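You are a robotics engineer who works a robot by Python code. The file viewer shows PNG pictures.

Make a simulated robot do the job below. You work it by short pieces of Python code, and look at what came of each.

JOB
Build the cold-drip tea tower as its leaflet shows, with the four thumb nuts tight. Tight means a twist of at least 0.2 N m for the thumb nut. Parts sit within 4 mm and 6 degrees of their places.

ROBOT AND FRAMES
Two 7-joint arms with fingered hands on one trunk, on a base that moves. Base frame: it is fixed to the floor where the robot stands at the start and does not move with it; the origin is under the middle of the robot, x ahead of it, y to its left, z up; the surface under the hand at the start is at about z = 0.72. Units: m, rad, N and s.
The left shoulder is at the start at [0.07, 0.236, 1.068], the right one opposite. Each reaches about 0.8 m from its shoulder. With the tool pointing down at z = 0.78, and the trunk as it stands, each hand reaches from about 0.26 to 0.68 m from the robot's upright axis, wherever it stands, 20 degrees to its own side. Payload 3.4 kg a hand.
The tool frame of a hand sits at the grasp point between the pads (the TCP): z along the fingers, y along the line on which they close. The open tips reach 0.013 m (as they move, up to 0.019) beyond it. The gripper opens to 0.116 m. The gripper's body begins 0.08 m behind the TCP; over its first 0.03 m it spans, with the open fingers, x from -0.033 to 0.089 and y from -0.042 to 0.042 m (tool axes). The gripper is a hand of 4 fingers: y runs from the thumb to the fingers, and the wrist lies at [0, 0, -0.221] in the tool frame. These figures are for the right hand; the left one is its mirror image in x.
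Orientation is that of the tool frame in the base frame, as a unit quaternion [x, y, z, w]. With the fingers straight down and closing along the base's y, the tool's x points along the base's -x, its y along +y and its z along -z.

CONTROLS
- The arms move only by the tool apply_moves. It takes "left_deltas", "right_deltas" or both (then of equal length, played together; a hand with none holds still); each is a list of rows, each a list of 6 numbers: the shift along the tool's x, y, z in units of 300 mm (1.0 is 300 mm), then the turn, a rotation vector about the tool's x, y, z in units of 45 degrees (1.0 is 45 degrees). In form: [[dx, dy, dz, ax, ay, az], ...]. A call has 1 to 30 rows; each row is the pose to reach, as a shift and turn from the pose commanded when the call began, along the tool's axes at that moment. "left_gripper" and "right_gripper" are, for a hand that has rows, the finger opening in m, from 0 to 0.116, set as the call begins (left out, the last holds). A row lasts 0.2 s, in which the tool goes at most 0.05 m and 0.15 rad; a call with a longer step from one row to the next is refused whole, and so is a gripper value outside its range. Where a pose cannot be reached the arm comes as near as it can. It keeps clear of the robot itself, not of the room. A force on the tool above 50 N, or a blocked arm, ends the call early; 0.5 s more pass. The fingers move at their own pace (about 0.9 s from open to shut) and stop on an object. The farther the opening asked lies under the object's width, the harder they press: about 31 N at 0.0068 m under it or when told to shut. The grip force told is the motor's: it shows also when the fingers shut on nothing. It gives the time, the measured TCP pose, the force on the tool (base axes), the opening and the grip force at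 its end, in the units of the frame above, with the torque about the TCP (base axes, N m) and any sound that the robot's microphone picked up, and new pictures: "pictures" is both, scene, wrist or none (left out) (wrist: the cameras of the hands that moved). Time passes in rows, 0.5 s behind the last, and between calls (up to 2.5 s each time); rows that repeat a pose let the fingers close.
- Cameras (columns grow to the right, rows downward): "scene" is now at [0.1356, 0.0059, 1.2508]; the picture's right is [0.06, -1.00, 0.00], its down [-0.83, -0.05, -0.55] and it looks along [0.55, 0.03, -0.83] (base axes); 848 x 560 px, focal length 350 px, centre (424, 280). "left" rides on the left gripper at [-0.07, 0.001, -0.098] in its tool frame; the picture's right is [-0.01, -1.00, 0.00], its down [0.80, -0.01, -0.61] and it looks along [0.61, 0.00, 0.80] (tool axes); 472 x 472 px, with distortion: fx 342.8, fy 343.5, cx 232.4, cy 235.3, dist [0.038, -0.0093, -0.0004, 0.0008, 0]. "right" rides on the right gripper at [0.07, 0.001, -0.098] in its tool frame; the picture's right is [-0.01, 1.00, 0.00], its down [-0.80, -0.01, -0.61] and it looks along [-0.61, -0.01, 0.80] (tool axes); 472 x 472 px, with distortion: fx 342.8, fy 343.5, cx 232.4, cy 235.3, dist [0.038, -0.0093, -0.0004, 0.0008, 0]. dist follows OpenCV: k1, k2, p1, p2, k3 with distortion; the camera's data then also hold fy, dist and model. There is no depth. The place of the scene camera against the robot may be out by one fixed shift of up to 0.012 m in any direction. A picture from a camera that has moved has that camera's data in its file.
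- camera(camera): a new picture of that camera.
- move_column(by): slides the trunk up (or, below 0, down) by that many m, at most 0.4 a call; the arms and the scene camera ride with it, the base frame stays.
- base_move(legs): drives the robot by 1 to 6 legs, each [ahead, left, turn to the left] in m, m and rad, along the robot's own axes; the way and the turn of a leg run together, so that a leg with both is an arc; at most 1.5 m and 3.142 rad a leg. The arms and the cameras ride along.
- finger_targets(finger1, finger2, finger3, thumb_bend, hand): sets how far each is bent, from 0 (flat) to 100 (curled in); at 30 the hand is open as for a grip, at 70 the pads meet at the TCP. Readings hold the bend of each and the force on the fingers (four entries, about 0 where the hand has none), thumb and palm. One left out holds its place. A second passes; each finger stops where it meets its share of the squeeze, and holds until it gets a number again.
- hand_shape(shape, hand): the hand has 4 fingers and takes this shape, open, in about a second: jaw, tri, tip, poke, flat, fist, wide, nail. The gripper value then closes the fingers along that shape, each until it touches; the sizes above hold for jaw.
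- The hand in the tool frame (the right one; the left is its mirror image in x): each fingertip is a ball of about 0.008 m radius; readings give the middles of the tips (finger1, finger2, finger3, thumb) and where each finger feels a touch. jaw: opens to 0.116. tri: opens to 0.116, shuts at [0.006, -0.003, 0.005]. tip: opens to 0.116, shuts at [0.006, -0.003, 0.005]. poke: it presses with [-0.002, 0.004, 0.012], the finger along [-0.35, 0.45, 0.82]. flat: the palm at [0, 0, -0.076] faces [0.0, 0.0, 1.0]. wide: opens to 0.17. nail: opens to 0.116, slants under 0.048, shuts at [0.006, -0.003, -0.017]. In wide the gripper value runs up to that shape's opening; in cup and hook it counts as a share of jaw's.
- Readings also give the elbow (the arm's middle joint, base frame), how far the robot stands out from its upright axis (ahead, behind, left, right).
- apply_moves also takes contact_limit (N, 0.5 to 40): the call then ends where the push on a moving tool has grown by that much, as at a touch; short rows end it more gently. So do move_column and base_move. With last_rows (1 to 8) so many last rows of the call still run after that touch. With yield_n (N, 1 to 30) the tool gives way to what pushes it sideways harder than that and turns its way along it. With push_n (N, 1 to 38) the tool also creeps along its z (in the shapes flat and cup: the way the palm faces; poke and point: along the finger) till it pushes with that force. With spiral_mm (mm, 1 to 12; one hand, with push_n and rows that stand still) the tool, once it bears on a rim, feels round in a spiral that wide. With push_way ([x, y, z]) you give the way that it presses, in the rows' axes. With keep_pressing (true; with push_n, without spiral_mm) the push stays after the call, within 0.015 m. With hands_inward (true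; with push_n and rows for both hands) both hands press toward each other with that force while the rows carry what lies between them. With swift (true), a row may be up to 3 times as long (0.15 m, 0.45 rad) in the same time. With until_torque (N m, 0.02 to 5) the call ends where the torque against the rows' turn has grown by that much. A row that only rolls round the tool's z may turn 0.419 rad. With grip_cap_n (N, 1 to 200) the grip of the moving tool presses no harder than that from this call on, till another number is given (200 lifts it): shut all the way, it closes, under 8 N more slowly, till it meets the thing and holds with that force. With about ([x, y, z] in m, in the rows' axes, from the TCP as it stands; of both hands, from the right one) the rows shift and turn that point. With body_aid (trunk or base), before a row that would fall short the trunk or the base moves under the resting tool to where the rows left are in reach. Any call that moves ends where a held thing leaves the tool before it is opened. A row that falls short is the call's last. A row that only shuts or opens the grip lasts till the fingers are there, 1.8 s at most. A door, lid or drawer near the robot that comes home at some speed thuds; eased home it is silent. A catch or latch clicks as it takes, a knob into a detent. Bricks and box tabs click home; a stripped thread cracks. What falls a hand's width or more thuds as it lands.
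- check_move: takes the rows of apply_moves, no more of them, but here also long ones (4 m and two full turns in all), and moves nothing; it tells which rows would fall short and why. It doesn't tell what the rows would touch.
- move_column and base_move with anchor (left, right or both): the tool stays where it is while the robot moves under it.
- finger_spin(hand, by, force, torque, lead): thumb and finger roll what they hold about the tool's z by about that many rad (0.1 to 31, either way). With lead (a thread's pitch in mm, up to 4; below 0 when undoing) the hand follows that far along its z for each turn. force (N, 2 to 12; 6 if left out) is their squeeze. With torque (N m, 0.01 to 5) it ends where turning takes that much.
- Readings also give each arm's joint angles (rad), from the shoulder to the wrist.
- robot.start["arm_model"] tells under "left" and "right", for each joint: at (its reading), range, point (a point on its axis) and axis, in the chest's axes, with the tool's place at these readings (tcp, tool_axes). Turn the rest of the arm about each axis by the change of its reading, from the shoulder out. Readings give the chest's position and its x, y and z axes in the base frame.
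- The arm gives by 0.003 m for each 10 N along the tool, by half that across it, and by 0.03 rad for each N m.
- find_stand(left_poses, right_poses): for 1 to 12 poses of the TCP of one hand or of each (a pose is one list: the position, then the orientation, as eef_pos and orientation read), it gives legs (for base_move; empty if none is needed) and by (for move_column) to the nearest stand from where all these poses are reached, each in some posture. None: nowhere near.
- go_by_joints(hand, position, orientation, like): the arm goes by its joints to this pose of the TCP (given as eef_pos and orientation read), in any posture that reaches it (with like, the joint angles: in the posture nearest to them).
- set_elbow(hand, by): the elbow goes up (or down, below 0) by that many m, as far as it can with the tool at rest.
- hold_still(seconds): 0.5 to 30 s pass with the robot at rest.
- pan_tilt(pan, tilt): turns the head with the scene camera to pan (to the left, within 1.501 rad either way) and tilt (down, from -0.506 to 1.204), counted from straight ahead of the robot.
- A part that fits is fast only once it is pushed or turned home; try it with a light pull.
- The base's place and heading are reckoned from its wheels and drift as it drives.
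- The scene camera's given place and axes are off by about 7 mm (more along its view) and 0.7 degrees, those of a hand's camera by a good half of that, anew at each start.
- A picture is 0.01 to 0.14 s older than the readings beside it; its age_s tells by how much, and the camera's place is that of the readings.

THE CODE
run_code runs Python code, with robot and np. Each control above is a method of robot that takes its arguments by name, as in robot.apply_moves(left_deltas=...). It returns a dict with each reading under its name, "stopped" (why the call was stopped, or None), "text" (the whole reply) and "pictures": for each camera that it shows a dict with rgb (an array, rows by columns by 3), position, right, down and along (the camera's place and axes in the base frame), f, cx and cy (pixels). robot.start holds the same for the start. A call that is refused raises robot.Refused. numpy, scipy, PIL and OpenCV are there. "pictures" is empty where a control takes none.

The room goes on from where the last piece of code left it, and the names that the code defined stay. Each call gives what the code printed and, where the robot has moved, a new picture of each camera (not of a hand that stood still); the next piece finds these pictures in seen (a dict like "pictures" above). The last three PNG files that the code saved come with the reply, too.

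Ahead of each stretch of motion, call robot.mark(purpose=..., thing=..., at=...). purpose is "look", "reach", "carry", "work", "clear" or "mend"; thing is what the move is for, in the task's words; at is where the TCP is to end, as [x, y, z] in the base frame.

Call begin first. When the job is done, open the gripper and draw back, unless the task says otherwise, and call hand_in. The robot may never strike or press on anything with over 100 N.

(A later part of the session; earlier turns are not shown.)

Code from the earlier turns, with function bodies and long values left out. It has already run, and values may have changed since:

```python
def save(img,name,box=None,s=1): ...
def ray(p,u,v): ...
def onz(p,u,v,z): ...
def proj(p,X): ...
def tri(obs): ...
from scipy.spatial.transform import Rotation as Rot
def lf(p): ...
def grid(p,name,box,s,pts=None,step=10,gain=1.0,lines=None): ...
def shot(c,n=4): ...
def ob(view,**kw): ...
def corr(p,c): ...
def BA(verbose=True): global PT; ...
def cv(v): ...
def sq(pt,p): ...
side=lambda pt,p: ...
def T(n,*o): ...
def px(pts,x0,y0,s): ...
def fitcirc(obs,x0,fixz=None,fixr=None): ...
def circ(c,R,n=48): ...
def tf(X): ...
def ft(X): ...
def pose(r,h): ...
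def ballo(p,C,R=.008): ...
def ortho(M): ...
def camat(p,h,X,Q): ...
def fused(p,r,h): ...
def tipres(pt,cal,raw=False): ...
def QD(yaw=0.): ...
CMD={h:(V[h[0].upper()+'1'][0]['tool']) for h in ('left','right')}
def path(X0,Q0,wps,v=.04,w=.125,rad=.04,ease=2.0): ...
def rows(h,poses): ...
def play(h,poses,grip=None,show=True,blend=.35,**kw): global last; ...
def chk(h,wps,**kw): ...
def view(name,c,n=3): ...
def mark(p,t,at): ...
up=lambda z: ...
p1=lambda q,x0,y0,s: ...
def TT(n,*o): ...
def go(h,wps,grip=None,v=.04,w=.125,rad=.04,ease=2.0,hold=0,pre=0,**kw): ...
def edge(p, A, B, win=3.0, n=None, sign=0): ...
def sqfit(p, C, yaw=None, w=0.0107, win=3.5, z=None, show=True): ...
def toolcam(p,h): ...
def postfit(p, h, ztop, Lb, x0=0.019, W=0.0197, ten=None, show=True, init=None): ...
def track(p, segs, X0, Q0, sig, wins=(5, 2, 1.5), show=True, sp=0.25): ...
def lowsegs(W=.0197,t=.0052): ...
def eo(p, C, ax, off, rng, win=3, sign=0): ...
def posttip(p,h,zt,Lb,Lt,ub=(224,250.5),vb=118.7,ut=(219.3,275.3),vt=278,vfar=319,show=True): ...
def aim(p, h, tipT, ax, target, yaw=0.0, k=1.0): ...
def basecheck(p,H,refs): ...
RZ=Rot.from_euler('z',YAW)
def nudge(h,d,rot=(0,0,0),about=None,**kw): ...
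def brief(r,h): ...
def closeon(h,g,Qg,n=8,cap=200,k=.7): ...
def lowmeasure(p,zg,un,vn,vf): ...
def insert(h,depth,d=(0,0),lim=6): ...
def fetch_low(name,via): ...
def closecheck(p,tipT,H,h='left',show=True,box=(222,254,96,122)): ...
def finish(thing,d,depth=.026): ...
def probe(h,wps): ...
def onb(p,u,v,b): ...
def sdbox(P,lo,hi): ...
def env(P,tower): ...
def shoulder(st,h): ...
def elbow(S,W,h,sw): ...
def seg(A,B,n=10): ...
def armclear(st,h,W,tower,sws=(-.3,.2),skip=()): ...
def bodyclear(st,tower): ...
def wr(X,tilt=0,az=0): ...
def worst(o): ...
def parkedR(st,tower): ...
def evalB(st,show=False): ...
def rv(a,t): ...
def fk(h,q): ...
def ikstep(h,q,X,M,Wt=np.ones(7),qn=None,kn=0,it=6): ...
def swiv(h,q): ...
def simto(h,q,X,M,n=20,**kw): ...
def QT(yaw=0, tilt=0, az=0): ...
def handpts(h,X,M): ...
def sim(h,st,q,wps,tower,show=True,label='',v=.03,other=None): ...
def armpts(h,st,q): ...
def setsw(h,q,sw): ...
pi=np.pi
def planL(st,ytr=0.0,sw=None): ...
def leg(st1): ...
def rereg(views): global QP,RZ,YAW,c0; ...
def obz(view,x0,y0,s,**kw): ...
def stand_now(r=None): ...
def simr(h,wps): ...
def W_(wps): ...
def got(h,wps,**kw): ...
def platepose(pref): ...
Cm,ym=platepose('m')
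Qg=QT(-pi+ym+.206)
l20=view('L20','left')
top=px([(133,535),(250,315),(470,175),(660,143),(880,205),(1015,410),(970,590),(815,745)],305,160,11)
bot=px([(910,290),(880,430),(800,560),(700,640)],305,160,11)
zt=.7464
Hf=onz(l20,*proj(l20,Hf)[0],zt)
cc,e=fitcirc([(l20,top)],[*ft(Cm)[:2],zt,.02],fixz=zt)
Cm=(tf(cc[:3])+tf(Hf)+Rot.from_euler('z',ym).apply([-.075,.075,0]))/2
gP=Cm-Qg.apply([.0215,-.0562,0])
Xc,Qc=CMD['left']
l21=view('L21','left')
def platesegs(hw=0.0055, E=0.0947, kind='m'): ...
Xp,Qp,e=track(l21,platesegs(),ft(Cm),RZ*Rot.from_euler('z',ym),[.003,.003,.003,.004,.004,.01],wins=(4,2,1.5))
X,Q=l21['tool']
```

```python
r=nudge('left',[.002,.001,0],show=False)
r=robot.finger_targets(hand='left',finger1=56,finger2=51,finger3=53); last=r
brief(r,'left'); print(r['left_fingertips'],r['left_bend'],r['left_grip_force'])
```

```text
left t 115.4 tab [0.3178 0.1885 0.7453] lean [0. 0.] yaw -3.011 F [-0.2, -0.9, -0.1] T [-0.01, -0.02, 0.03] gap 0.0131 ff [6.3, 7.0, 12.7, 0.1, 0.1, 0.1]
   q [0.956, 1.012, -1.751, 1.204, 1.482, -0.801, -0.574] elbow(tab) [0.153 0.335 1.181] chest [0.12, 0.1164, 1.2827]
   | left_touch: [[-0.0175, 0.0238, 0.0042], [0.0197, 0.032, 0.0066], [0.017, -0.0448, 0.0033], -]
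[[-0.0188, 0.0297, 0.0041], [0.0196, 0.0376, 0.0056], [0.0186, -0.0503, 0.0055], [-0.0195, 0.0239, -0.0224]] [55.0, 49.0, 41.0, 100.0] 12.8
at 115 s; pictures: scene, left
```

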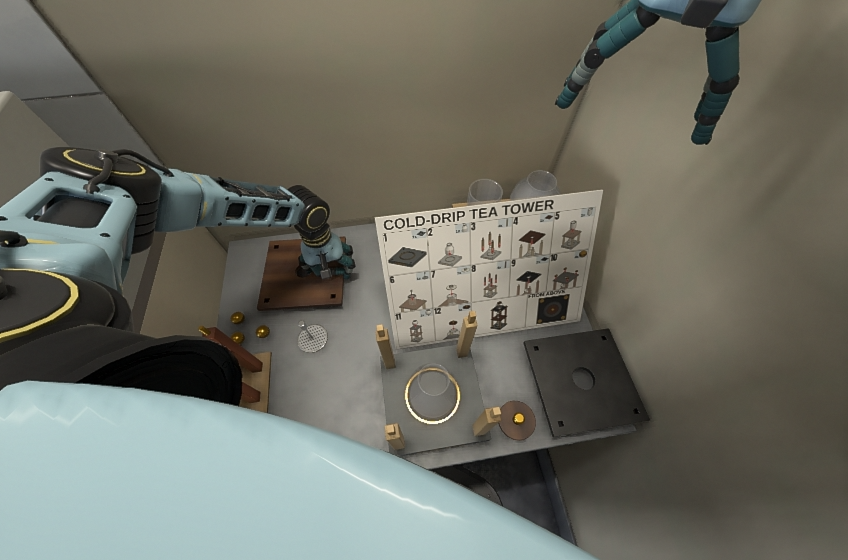

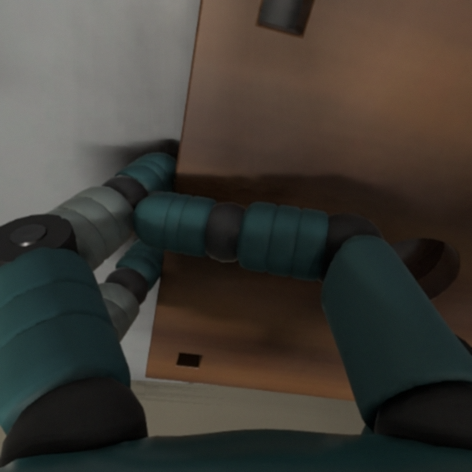

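```python
r=robot.finger_targets(hand='left',finger3=60); last=r
brief(r,'left'); print(r['left_fingertips'],r['left_bend'],r['left_grip_force'])
l22=view('L22','left')
```

```text
left t 116.3 tab [0.3178 0.1884 0.7454] lean [-0.002  0.002] yaw -3.011 F [-0.5, -0.3, 0.3] T [0.02, 0.05, 0.01] gap 0.0131 ff [4.1, 6.3, 9.9, 0.0, 0.0, 0.0]
   q [0.956, 1.012, -1.751, 1.204, 1.484, -0.803, -0.574] elbow(tab) [0.153 0.335 1.181] chest [0.1201, 0.1163, 1.2828]
   | left_touch: [[-0.0169, 0.0238, 0.0048], [0.0201, 0.0315, 0.0041], [0.0166, -0.046, 0.0038], -]
[[-0.0188, 0.0297, 0.0041], [0.019, 0.0364, 0.0044], [0.0187, -0.0508, 0.0055], [-0.0195, 0.0239, -0.0224]] [55.0, 50.0, 40.0, 100.0] 10.1
at 116 s; pictures: scene
```

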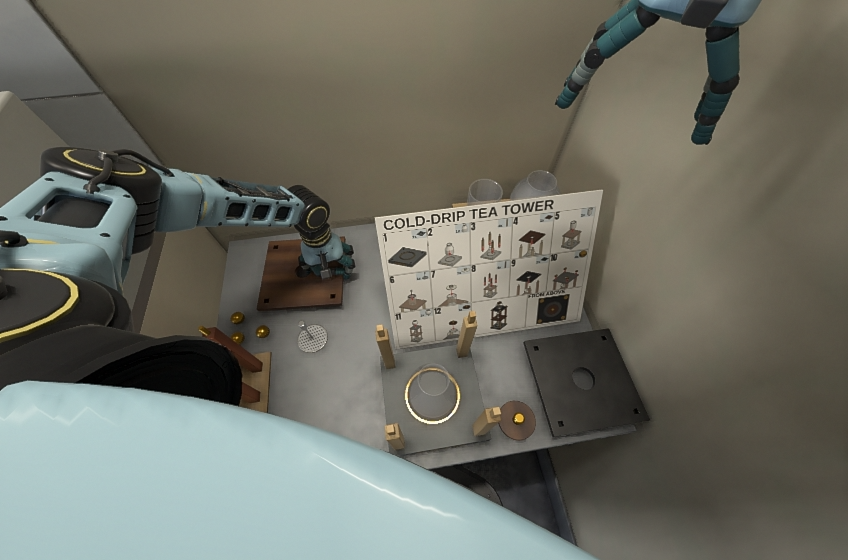

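```python
def plateinhand(p,C0,yaw0=-.206,wins=(8,3,1.5),show=True,Q0=None):
    q=toolcam(p,'left'); Q0=Q0 or Rot.from_euler('z',-yaw0)*Rot.from_euler('x',pi)
    return track(q,platesegs(),C0,Q0,[.004,.004,.002,.01,.01,.02],wins=wins,show=show)
Qrel=Qg.inv()*Rot.from_euler('z',ym)
C1,Q1,e=plateinhand(l22,[.0225,-.064,-.002],Q0=Qrel); print(C1,(Qrel.inv()*Q1).as_rotvec())
mark('carry','middle plate',ft([-.014,-.066,.92]))
X,Q=CMD['left']
r=go('left',[(X+up(.025),Q)],v=.008,ease=1,hold=1)
l23=view('L23','left')
C2,Q2,e=plateinhand(l23,C1,Q0=Q1); print(C2,(Qrel.inv()*Q2).as_rotvec())
grid(l23,'a.png',(120,0,360,420),3.4,step=20,gain=1.5,pts=e)
```

```text
track dx [-0.0009  0.0016 -0.002  -0.0117 -0.0247 -0.0063] 
 res [ 0.6 -0.1 -0.  -0.8 -0.  -0.9  1.5 -0.1  0.1  0.6 -0.2 -0.  -0. ] 
 str [38. 55. 40. 30. 21. 22.  1. 46. 38. 51. 37. 21. 19.]
[ 0.022  -0.0657 -0.    ] [-0.0117 -0.0247 -0.0063]
left t 117.8 tab [0.3169 0.1884 0.769 ] lean [ 0.001 -0.004] yaw -3.009 F [-0.4, 0.4, -2.6] T [-0.15, 0.07, 0.0] gap 0.0122 ff [3.4, 6.9, 10.1, 0.1, 0.0, 0.0]
   q [0.995, 1.089, -1.738, 1.316, 1.452, -0.846, -0.539] elbow(tab) [0.15  0.354 1.194] chest [0.1203, 0.1167, 1.2827]
   | left_touch: [[-0.0169, 0.0215, 0.0055], [0.0204, 0.0303, 0.0056], [0.0167, -0.0481, 0.0025], -]
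track dx [-0.      0.0009 -0.0024 -0.0127 -0.001   0.0025] 
 res [ 1.1  0.  -0.1 -0.7 -0.  -1.7  1.5 -0.   0.1  1.1 -0.5 -0.2  0. ] 
 str [38. 51. 39. 27. 20. 14.  7. 59. 54. 20. 25. 18. 18.]
[ 0.0222 -0.0666  0.0024] [-0.0245 -0.0256 -0.004 ]
at 118 s; pictures: scene, left, a.png
```

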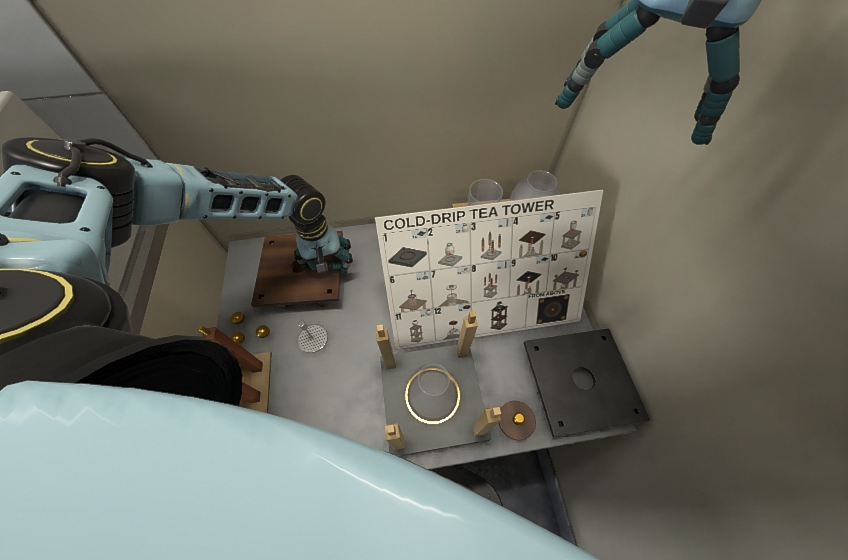

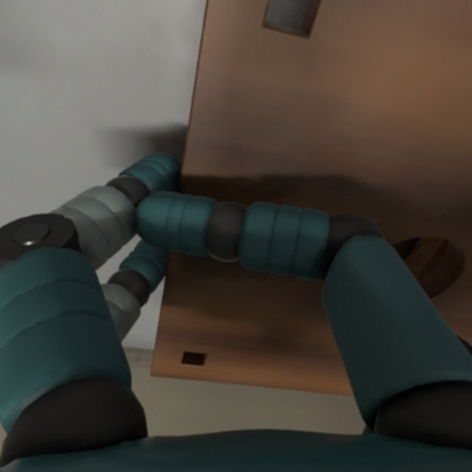

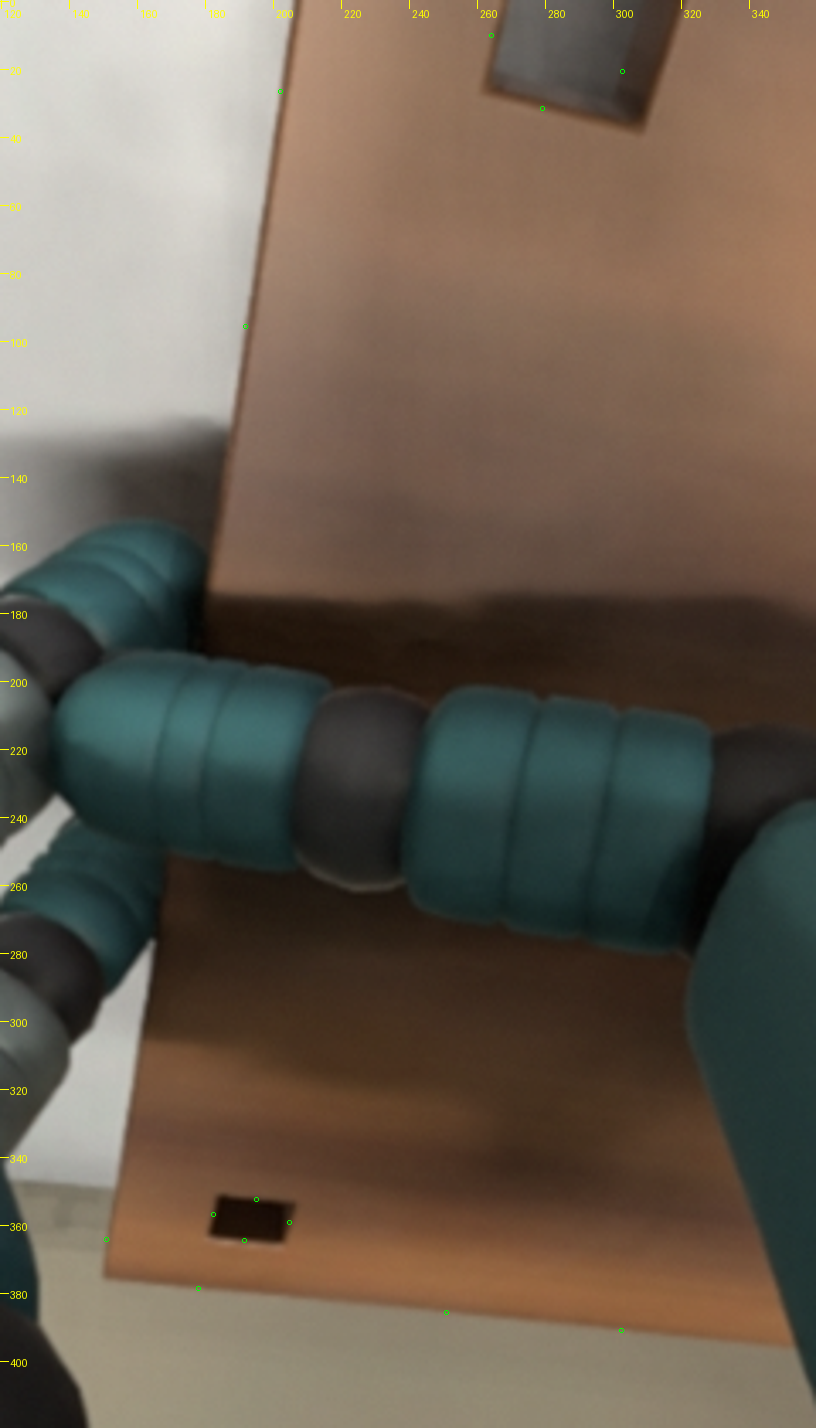

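```python
r=robot.hold_still(seconds=1.0); last=r; brief(r,'left'); print(r['left_fingertips'],r['left_bend'])
l24=view('L24','left')
C3,Q3,e3=plateinhand(l24,C2,Q0=Q2,wins=(2,1.5),show=False); print(C3,(Qrel.inv()*Q3).as_rotvec()); print((e3-e).round(2).T)
grid(l22,'a.png',(370,220,472,310),9,step=10,gain=3); grid(l24,'b.png',(370,220,472,310),9,step=10,gain=3)
s24=view('S24','scene'); grid(s24,'c.png',(240,225,365,320),10,step=10,gain=1.5)
```

```text
left t 118.8 tab [0.317  0.1884 0.769 ] lean [-0.001 -0.004] yaw -3.009 F [0.5, -0.3, -3.1] T [-0.19, 0.06, 0.0] gap 0.0122 ff [3.5, 6.8, 10.3, 0.1, 0.0, 0.0]
   q [0.995, 1.089, -1.738, 1.314, 1.454, -0.846, -0.539] elbow(tab) [0.152 0.352 1.199] chest [0.1203, 0.1166, 1.2827]
   | left_touch: [[-0.0178, 0.0221, 0.0056], [0.0199, 0.0299, 0.0045], [0.0169, -0.0472, 0.0019], -]
[[-0.0195, 0.0286, 0.005], [0.0193, 0.0352, 0.0056], [0.0191, -0.0522, 0.004], [-0.0195, 0.0239, -0.0224]] [56.0, 51.0, 39.0, 100.0]
[ 0.0223 -0.0666  0.0028] [-0.0263 -0.0286 -0.004 ]
[[-0.01 -0.01  0.   -0.   -0.28 -0.16 -0.09  0.03  0.06 -0.01 -0.01 -0.03 -0.07]
 [-0.04 -0.01  0.   -0.03 -0.06  0.05  0.08 -0.01 -0.21  0.09 -0.02 -0.05 -0.05]]
at 119 s; pictures: scene, a.png, b.png, c.png
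```

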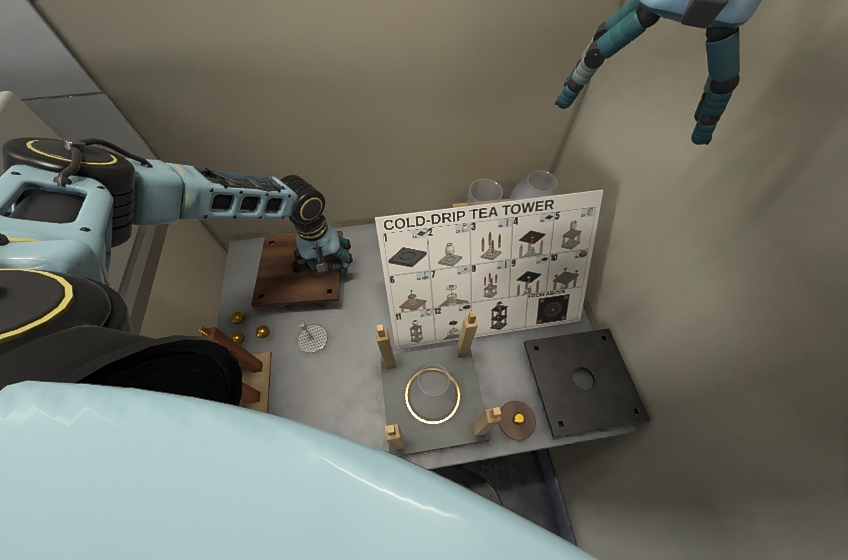

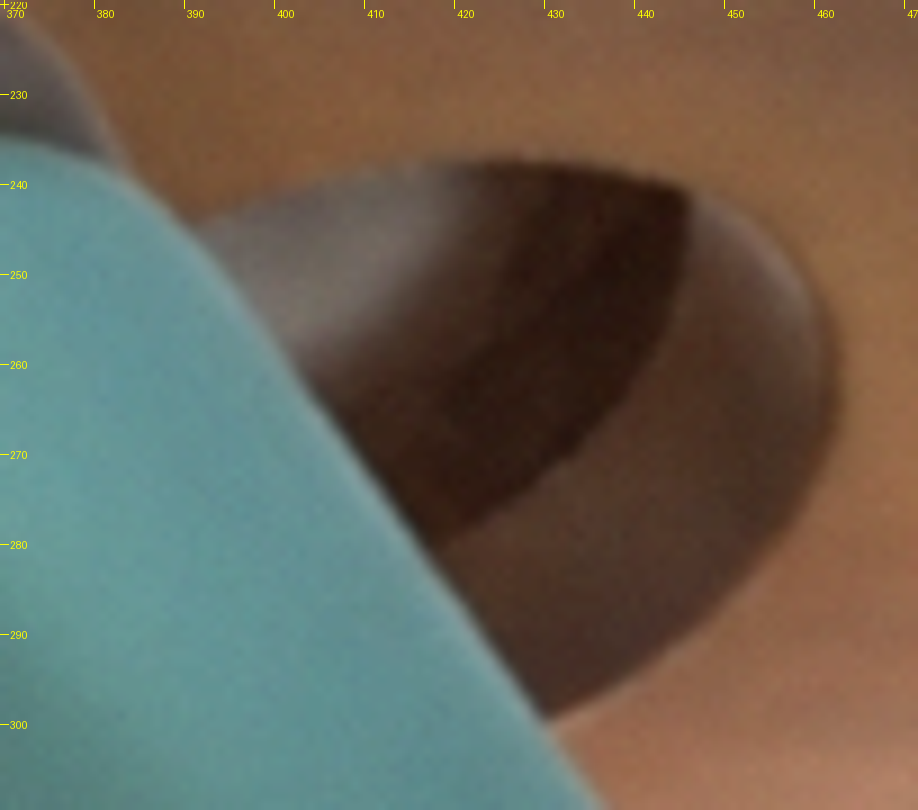

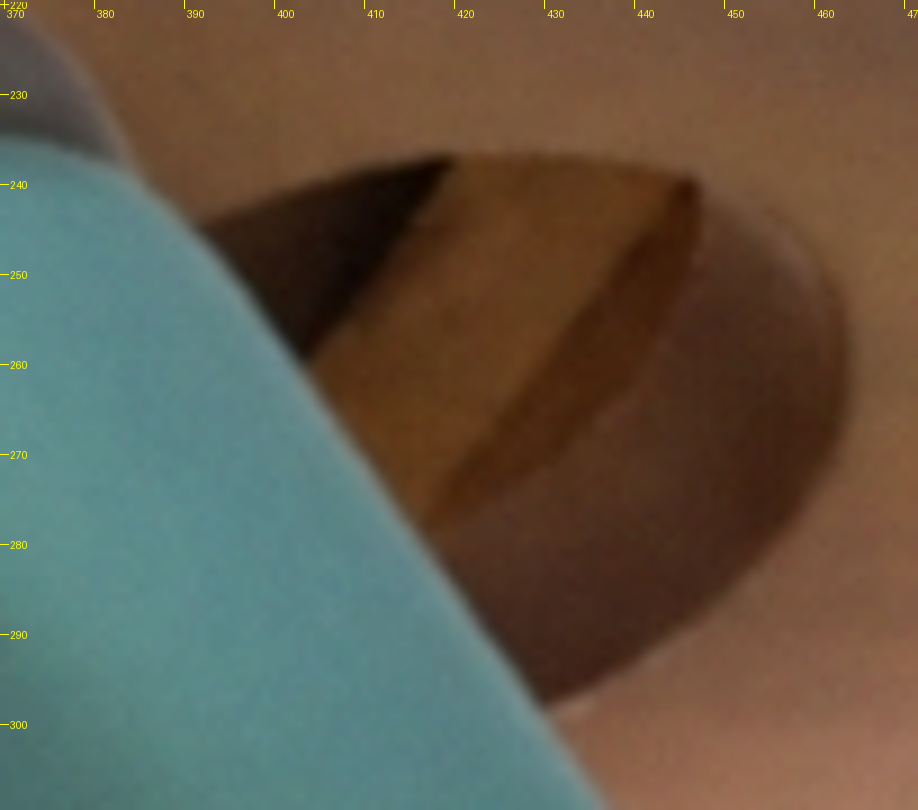

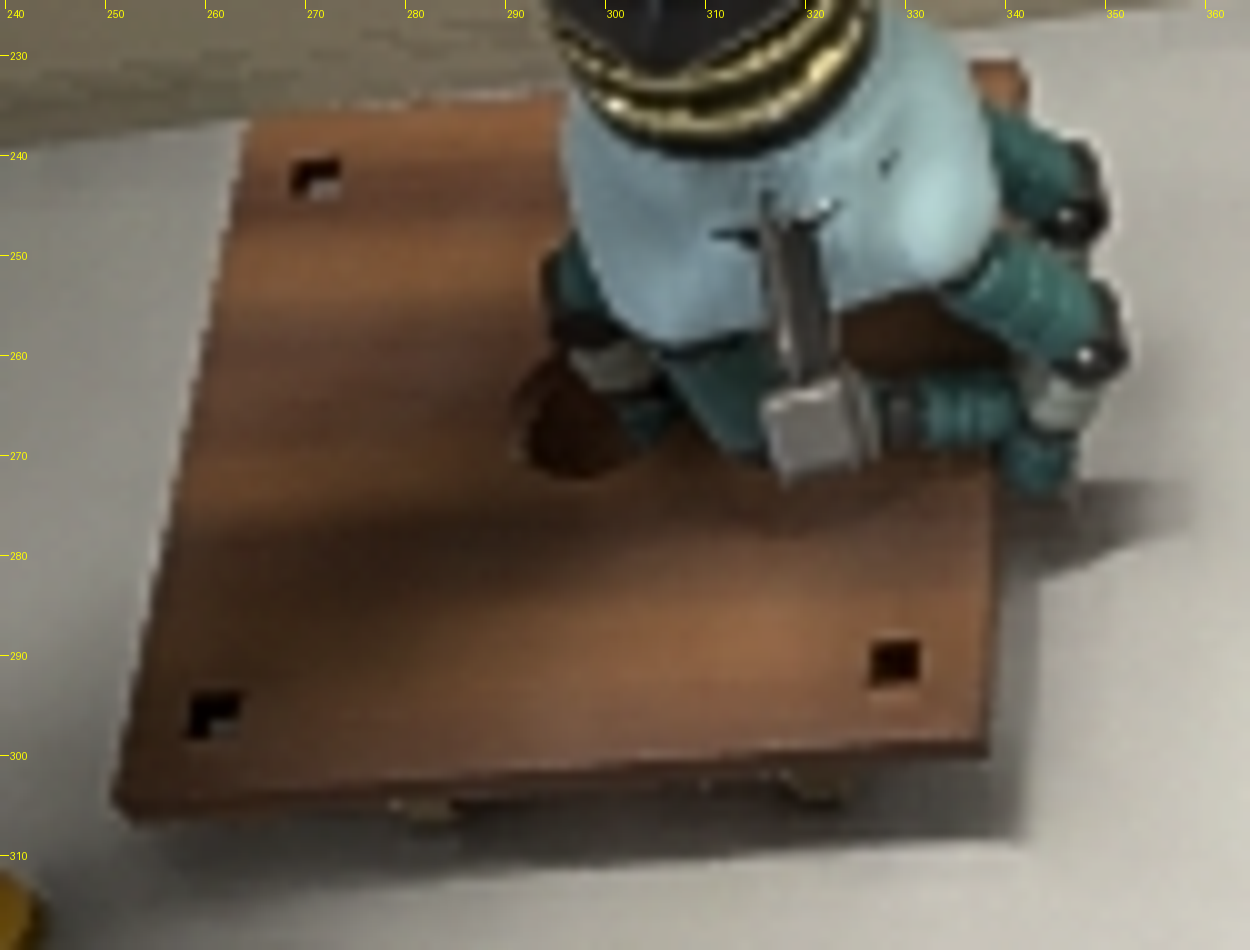

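```python
# model of the plate's edges, taken from the picture in which it still lay level
def mkmodel(p,C,Qp,segs,win=3):
    out=[]
    for s in segs:
        A,B=np.array(s[0],float),np.array(s[1],float); uv=proj(p,C+Qp.apply([A,B])); e,m=edge(p,uv[0],uv[1],win,sign=s[2] if len(s)>2 else 0)
        P=Qp.inv().apply(onz(p,*e,C[2]+A[2])-C); t=(B-A)/np.linalg.norm(B-A); d=P-(A+B)/2; d-=t*(d@t); d[2]=0
        out.append((A+d,B+d)+tuple(s[2:])); 
    print('model shifts mm',np.round([1e3*np.linalg.norm(o[0]-np.array(s[0])) for o,s in zip(out,segs)],2)); return out
segs=[s for i,s in enumerate(platesegs()) if i not in(5,6)]
for t in (1.35,1.9,2.5,.75,.2): 
    c_=np.array([np.cos(t),np.sin(t),0])*.0198; d_=np.array([-np.sin(t),np.cos(t),0])*.002; segs.append((c_-d_,c_+d_))
X,Q=l22['tool']
Cw,Qw,e=track(l22,segs,X+Q.apply([.022,-.0645,-.0018]),RZ*Rot.from_euler('z',ym),[.003,.003,.001,1e-4,1e-4,.02],wins=(5,2,1.5))
PM=mkmodel(l22,Cw,Qw,segs,1.5); Ct0,Qt0=Q.inv().apply(Cw-X),Q.inv()*Qw; print(Ct0)
def plate_tool(p,C0,Q0,wins=(5,2,1.5),show=True,h='left',M=None):
    C,Qq,e=track(toolcam(p,h),M or PM,C0,Q0,[.004,.004,.003,.02,.02,.02],wins=wins,show=show); X,Q=p['tool']
    print('plate in tool',C,'world',tf(X+Q.apply(C)),'rot',(RZ.inv()*Q*Qq).as_rotvec()); return C,Qq,e
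Ct,Qt,e=plate_tool(l24,Ct0,Qt0,wins=(7,2,1.5))
grid(l24,'a.png',(120,0,472,420),3.4,step=20,gain=1.5,pts=e)
def handfor(Cp,rot=(0,0,0)):
    Qh=Rot.from_rotvec(rot)*Qt.inv(); return np.array(Cp)-Qh.apply(Ct),Qh
Xh,Qh=handfor([-.0005,-.0005,.964]); print(Xh)
w=[([.315,.188,.84],None),([.31,.16,.93],None),([.29,.135,1.035],None),([.14,0,1.035],Qh),(Xh+up(.04),Qh),(Xh,Qh)]
simr('left',w)
```

```text
track dx [-0.0011  0.0008  0.0009 -0.     -0.     -0.0008] 
 res [ 0.3 -0.   0.1 -0.5  0.   0.1 -0.8  0.9  0.5  0.3 -0.  -0.4  0.5 -0.1 -1.5 -0.6] 
 str [38. 55. 40. 30. 21.  3.  3. 50. 37. 21. 19. 12. 10.  6.  0.  1.]
model shifts mm [0.21 0.   0.07 0.27 0.01 0.03 0.51 0.43 0.47 0.26 0.01 0.21 0.22 0.04 0.93 0.38]
[ 0.0211 -0.0655 -0.0027]
track dx [ 0.      0.0013 -0.0011 -0.0161  0.0148 -0.0028] 
 res [ 0.  -0.   0.1  0.3  0.7 -1.1  1.   0.4 -0.1  0.1  0.3  0.1  0.2  1.5 -1.  -0.6] 
 str [37. 49. 38. 26. 19. 56. 52. 19. 25. 18. 17. 10.  8.  5.  0.  1.]
plate in tool [ 0.0214 -0.0668 -0.0016] world [0.3298 0.259  0.7707] rot [-0.021   0.0151 -0.0762]
[-0.0075 -0.0702  0.961 ]
sim err 0.000 jl 0.29 sw -0.13 E [0.18 0.16 1.21] q [ 1.3   0.44 -1.7   2.14  1.24 -1.53  0.97] {}
at 119 s; pictures: a.png
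```

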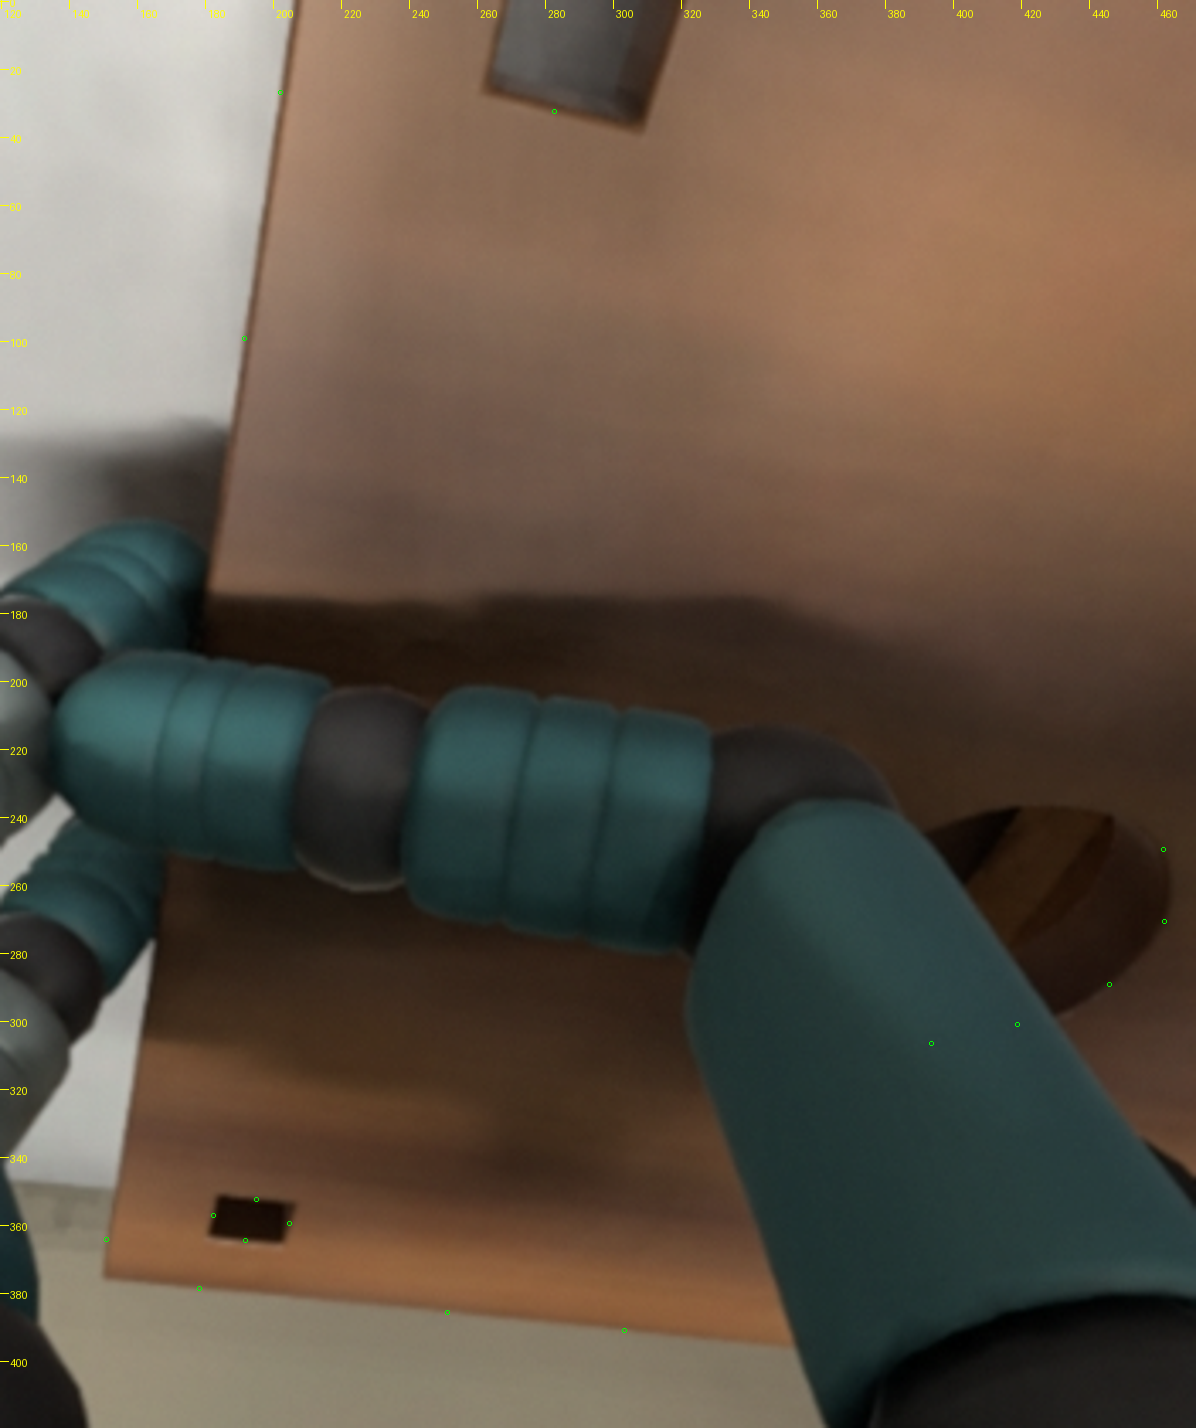

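```python
segs=[s for i,s in enumerate(platesegs()) if i not in(5,6)]
for t in (1.0,1.5,2.1,2.7,3.2): 
    c_=np.array([np.cos(t),np.sin(t),0])*.0198; d_=np.array([-np.sin(t),np.cos(t),0])*.0015; segs.append((c_-d_,c_+d_))
X,Q=l22['tool']
Cw,Qw,e=track(l22,segs,X+Q.apply([.0215,-.0655,-.002]),RZ*Rot.from_euler('z',ym),[.003,.003,.001,1e-4,1e-4,.02],wins=(9,3,1.5))
grid(l22,'a.png',(120,0,472,420),3.2,step=20,gain=2,pts=e)
PM=mkmodel(l22,Cw,Qw,segs,1.5); Ct0,Qt0=Q.inv().apply(Cw-X),Q.inv()*Qw; print(Ct0,tf(Cw),(RZ.inv()*Qw).as_rotvec())
Ct,Qt,e=plate_tool(l24,Ct0+[0,-.001,0],Qt0,wins=(6,2,1.5))
grid(l24,'b.png',(120,0,472,420),3.2,step=20,gain=2,pts=e)
X,Q=l24['tool']; hs=np.array([[.075,.075,0],[-.075,.075,0],[-.075,-.075,0]])
print(proj(s24,X+Q.apply(Ct+Qt.apply(hs))),px([(315,177),(214,715),(895,662)],240,225,10))
```

```text
track dx [ 0.0002  0.0004  0.0006 -0.     -0.     -0.0079] 
 res [ 0.4  0.2  0.  -0.7 -0.  -0.2 -0.   0.6  0.7  0.2 -0.3 -1.5 -0.9  0.9 -1.3  0.6] 
 str [38. 55. 40. 30. 21. 45. 38. 50. 37. 21. 19.  9. 10.  9.  7. 17.]
model shifts mm [0.35 0.15 0.   0.35 0.01 0.05 0.01 0.31 0.67 0.17 0.31 0.99 0.5  0.32 0.45 0.25]
[ 0.0218 -0.0659 -0.0026] [0.3307 0.2569 0.7483] [-0.     -0.     -0.0815]
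track dx [ 0.0001 -0.0001 -0.0008 -0.0108  0.0144  0.0013] 
 res [ 0.   0.  -0.2  0.   0.   0.  -0.   0.2  0.  -0.1 -0.  -0.   0.2 -0.  -0.1  0.2] 
 str [37. 49. 38. 26. 19. 57. 52. 18. 25. 18. 17. 10. 10.  9.  5. 10.]
plate in tool [ 0.0218 -0.0668 -0.0017] world [0.3302 0.259  0.7709] rot [-0.0156  0.0146 -0.0792]
[[270.5626 242.2817]
 [260.4489 296.5002]
 [328.5427 291.3143]] [(271.0, 242.2), (260.9, 296.0), (329.0, 290.7)]
at 119 s; pictures: a.png, b.png
```

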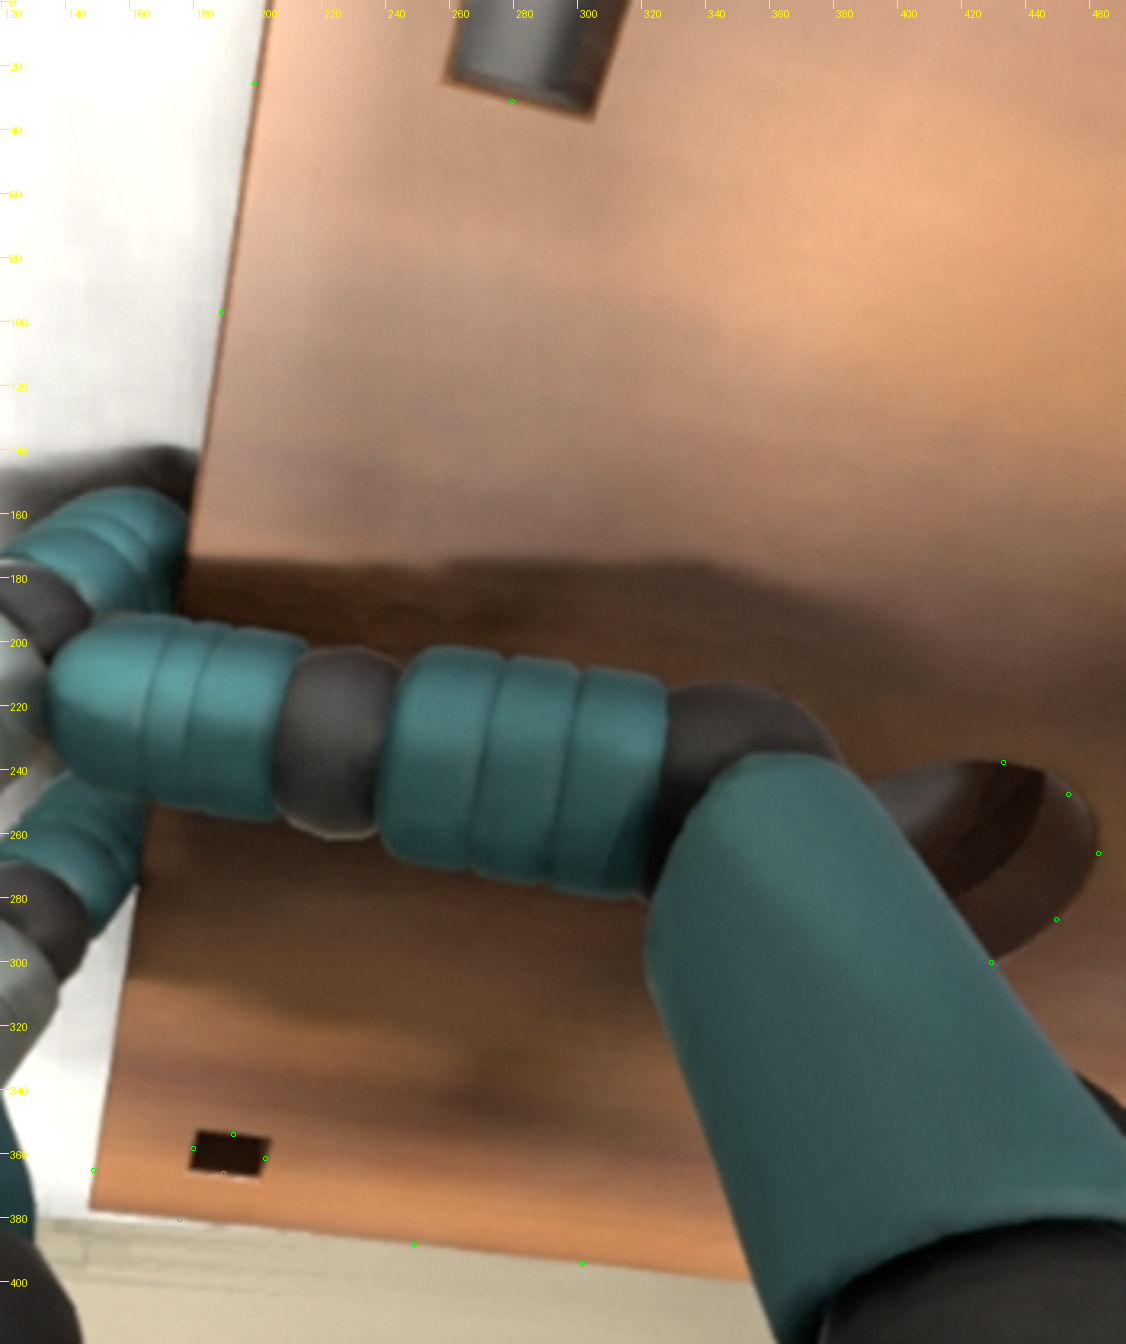

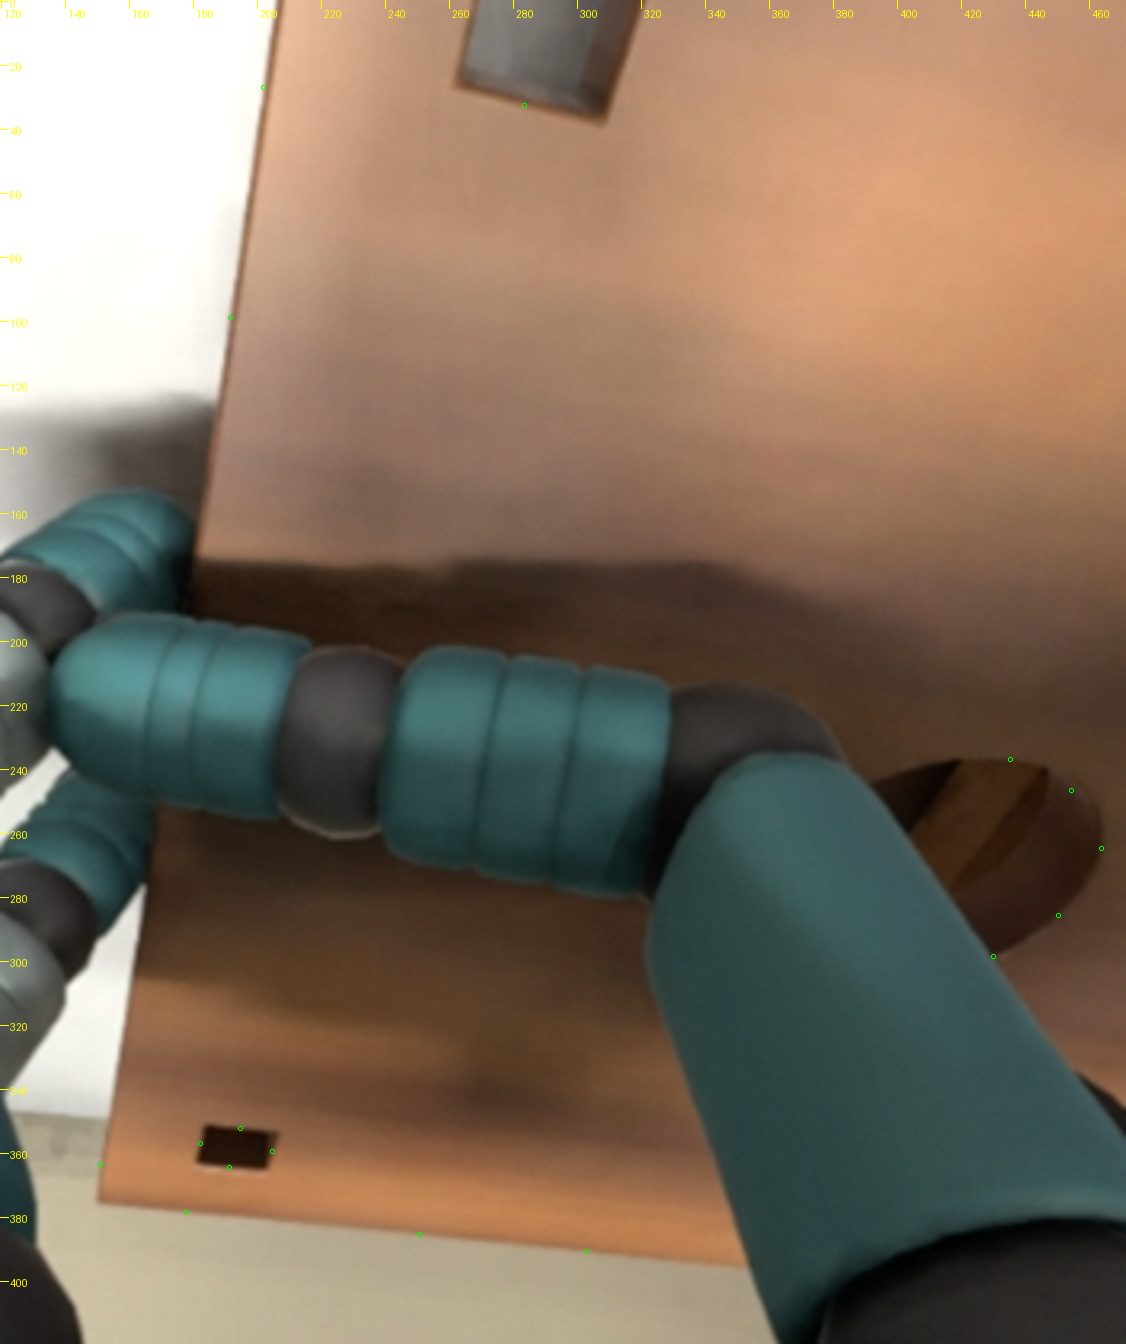

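```python
Xh,Qh=handfor([-.0007,0,.963]); print(Xh)
w=[([.315,.188,.84],None),([.31,.16,.93],None),([.29,.135,1.035],None),([.14,0,1.035],Qh),(Xh+up(.04),Qh),(Xh,Qh)]
r=got('left',w,v=.032,ease=3,hold=1,blend=0)
l25=view('L25','left'); s25=view('S25','scene')
Ct,Qt,e=plate_tool(l25,Ct,Qt,wins=(4,2,1.5))
grid(l25,'a.png',(0,0,472,472),3,step=20,gain=1.5,pts=e)
grid(s25,'b.png',(360,300,540,480),8,step=10,gain=1.5)
grid(s24,'c.png',(360,300,540,480),8,step=10,gain=1.2)
```

```text
[-0.0079 -0.0698  0.9602]
left t 124.5 tab [-0.0091 -0.0691  0.9594] lean [0.017 0.019] yaw -2.929 F [-0.8, 0.3, -2.0] T [-0.16, 0.05, 0.04] gap 0.0121 ff [3.6, 6.7, 10.1, 0.1, 0.0, 0.0]
   q [1.292, 0.435, -1.702, 2.135, 1.222, -1.527, 0.974] elbow(tab) [0.173 0.163 1.211] chest [0.1197, 0.1158, 1.2878]
   | left_touch: [[-0.0171, 0.0219, 0.0048], [0.0199, 0.0302, 0.0053], [0.0171, -0.0476, 0.003], -]
track dx [-0.0001  0.0004 -0.0015 -0.016   0.0026  0.0038] 
 res [ 0.2 -0.1 -0.1  0.2  0.1 -0.5  1.3 -0.  -0.1 -0.1  0.1  0.2  0.1 -0.4  1.3 -0. ] 
 str [ 56.  73.  54.  39.  21.  38.  38. 102.  47.  64. 108.  36.  40.  31.  15.  13.]
plate in tool [ 0.0218 -0.0672 -0.0003] world [-0.0017  0.0014  0.9615] rot [-0.0098 -0.002   0.0046]
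at 125 s; pictures: scene, left, a.png, b.png, c.png
```

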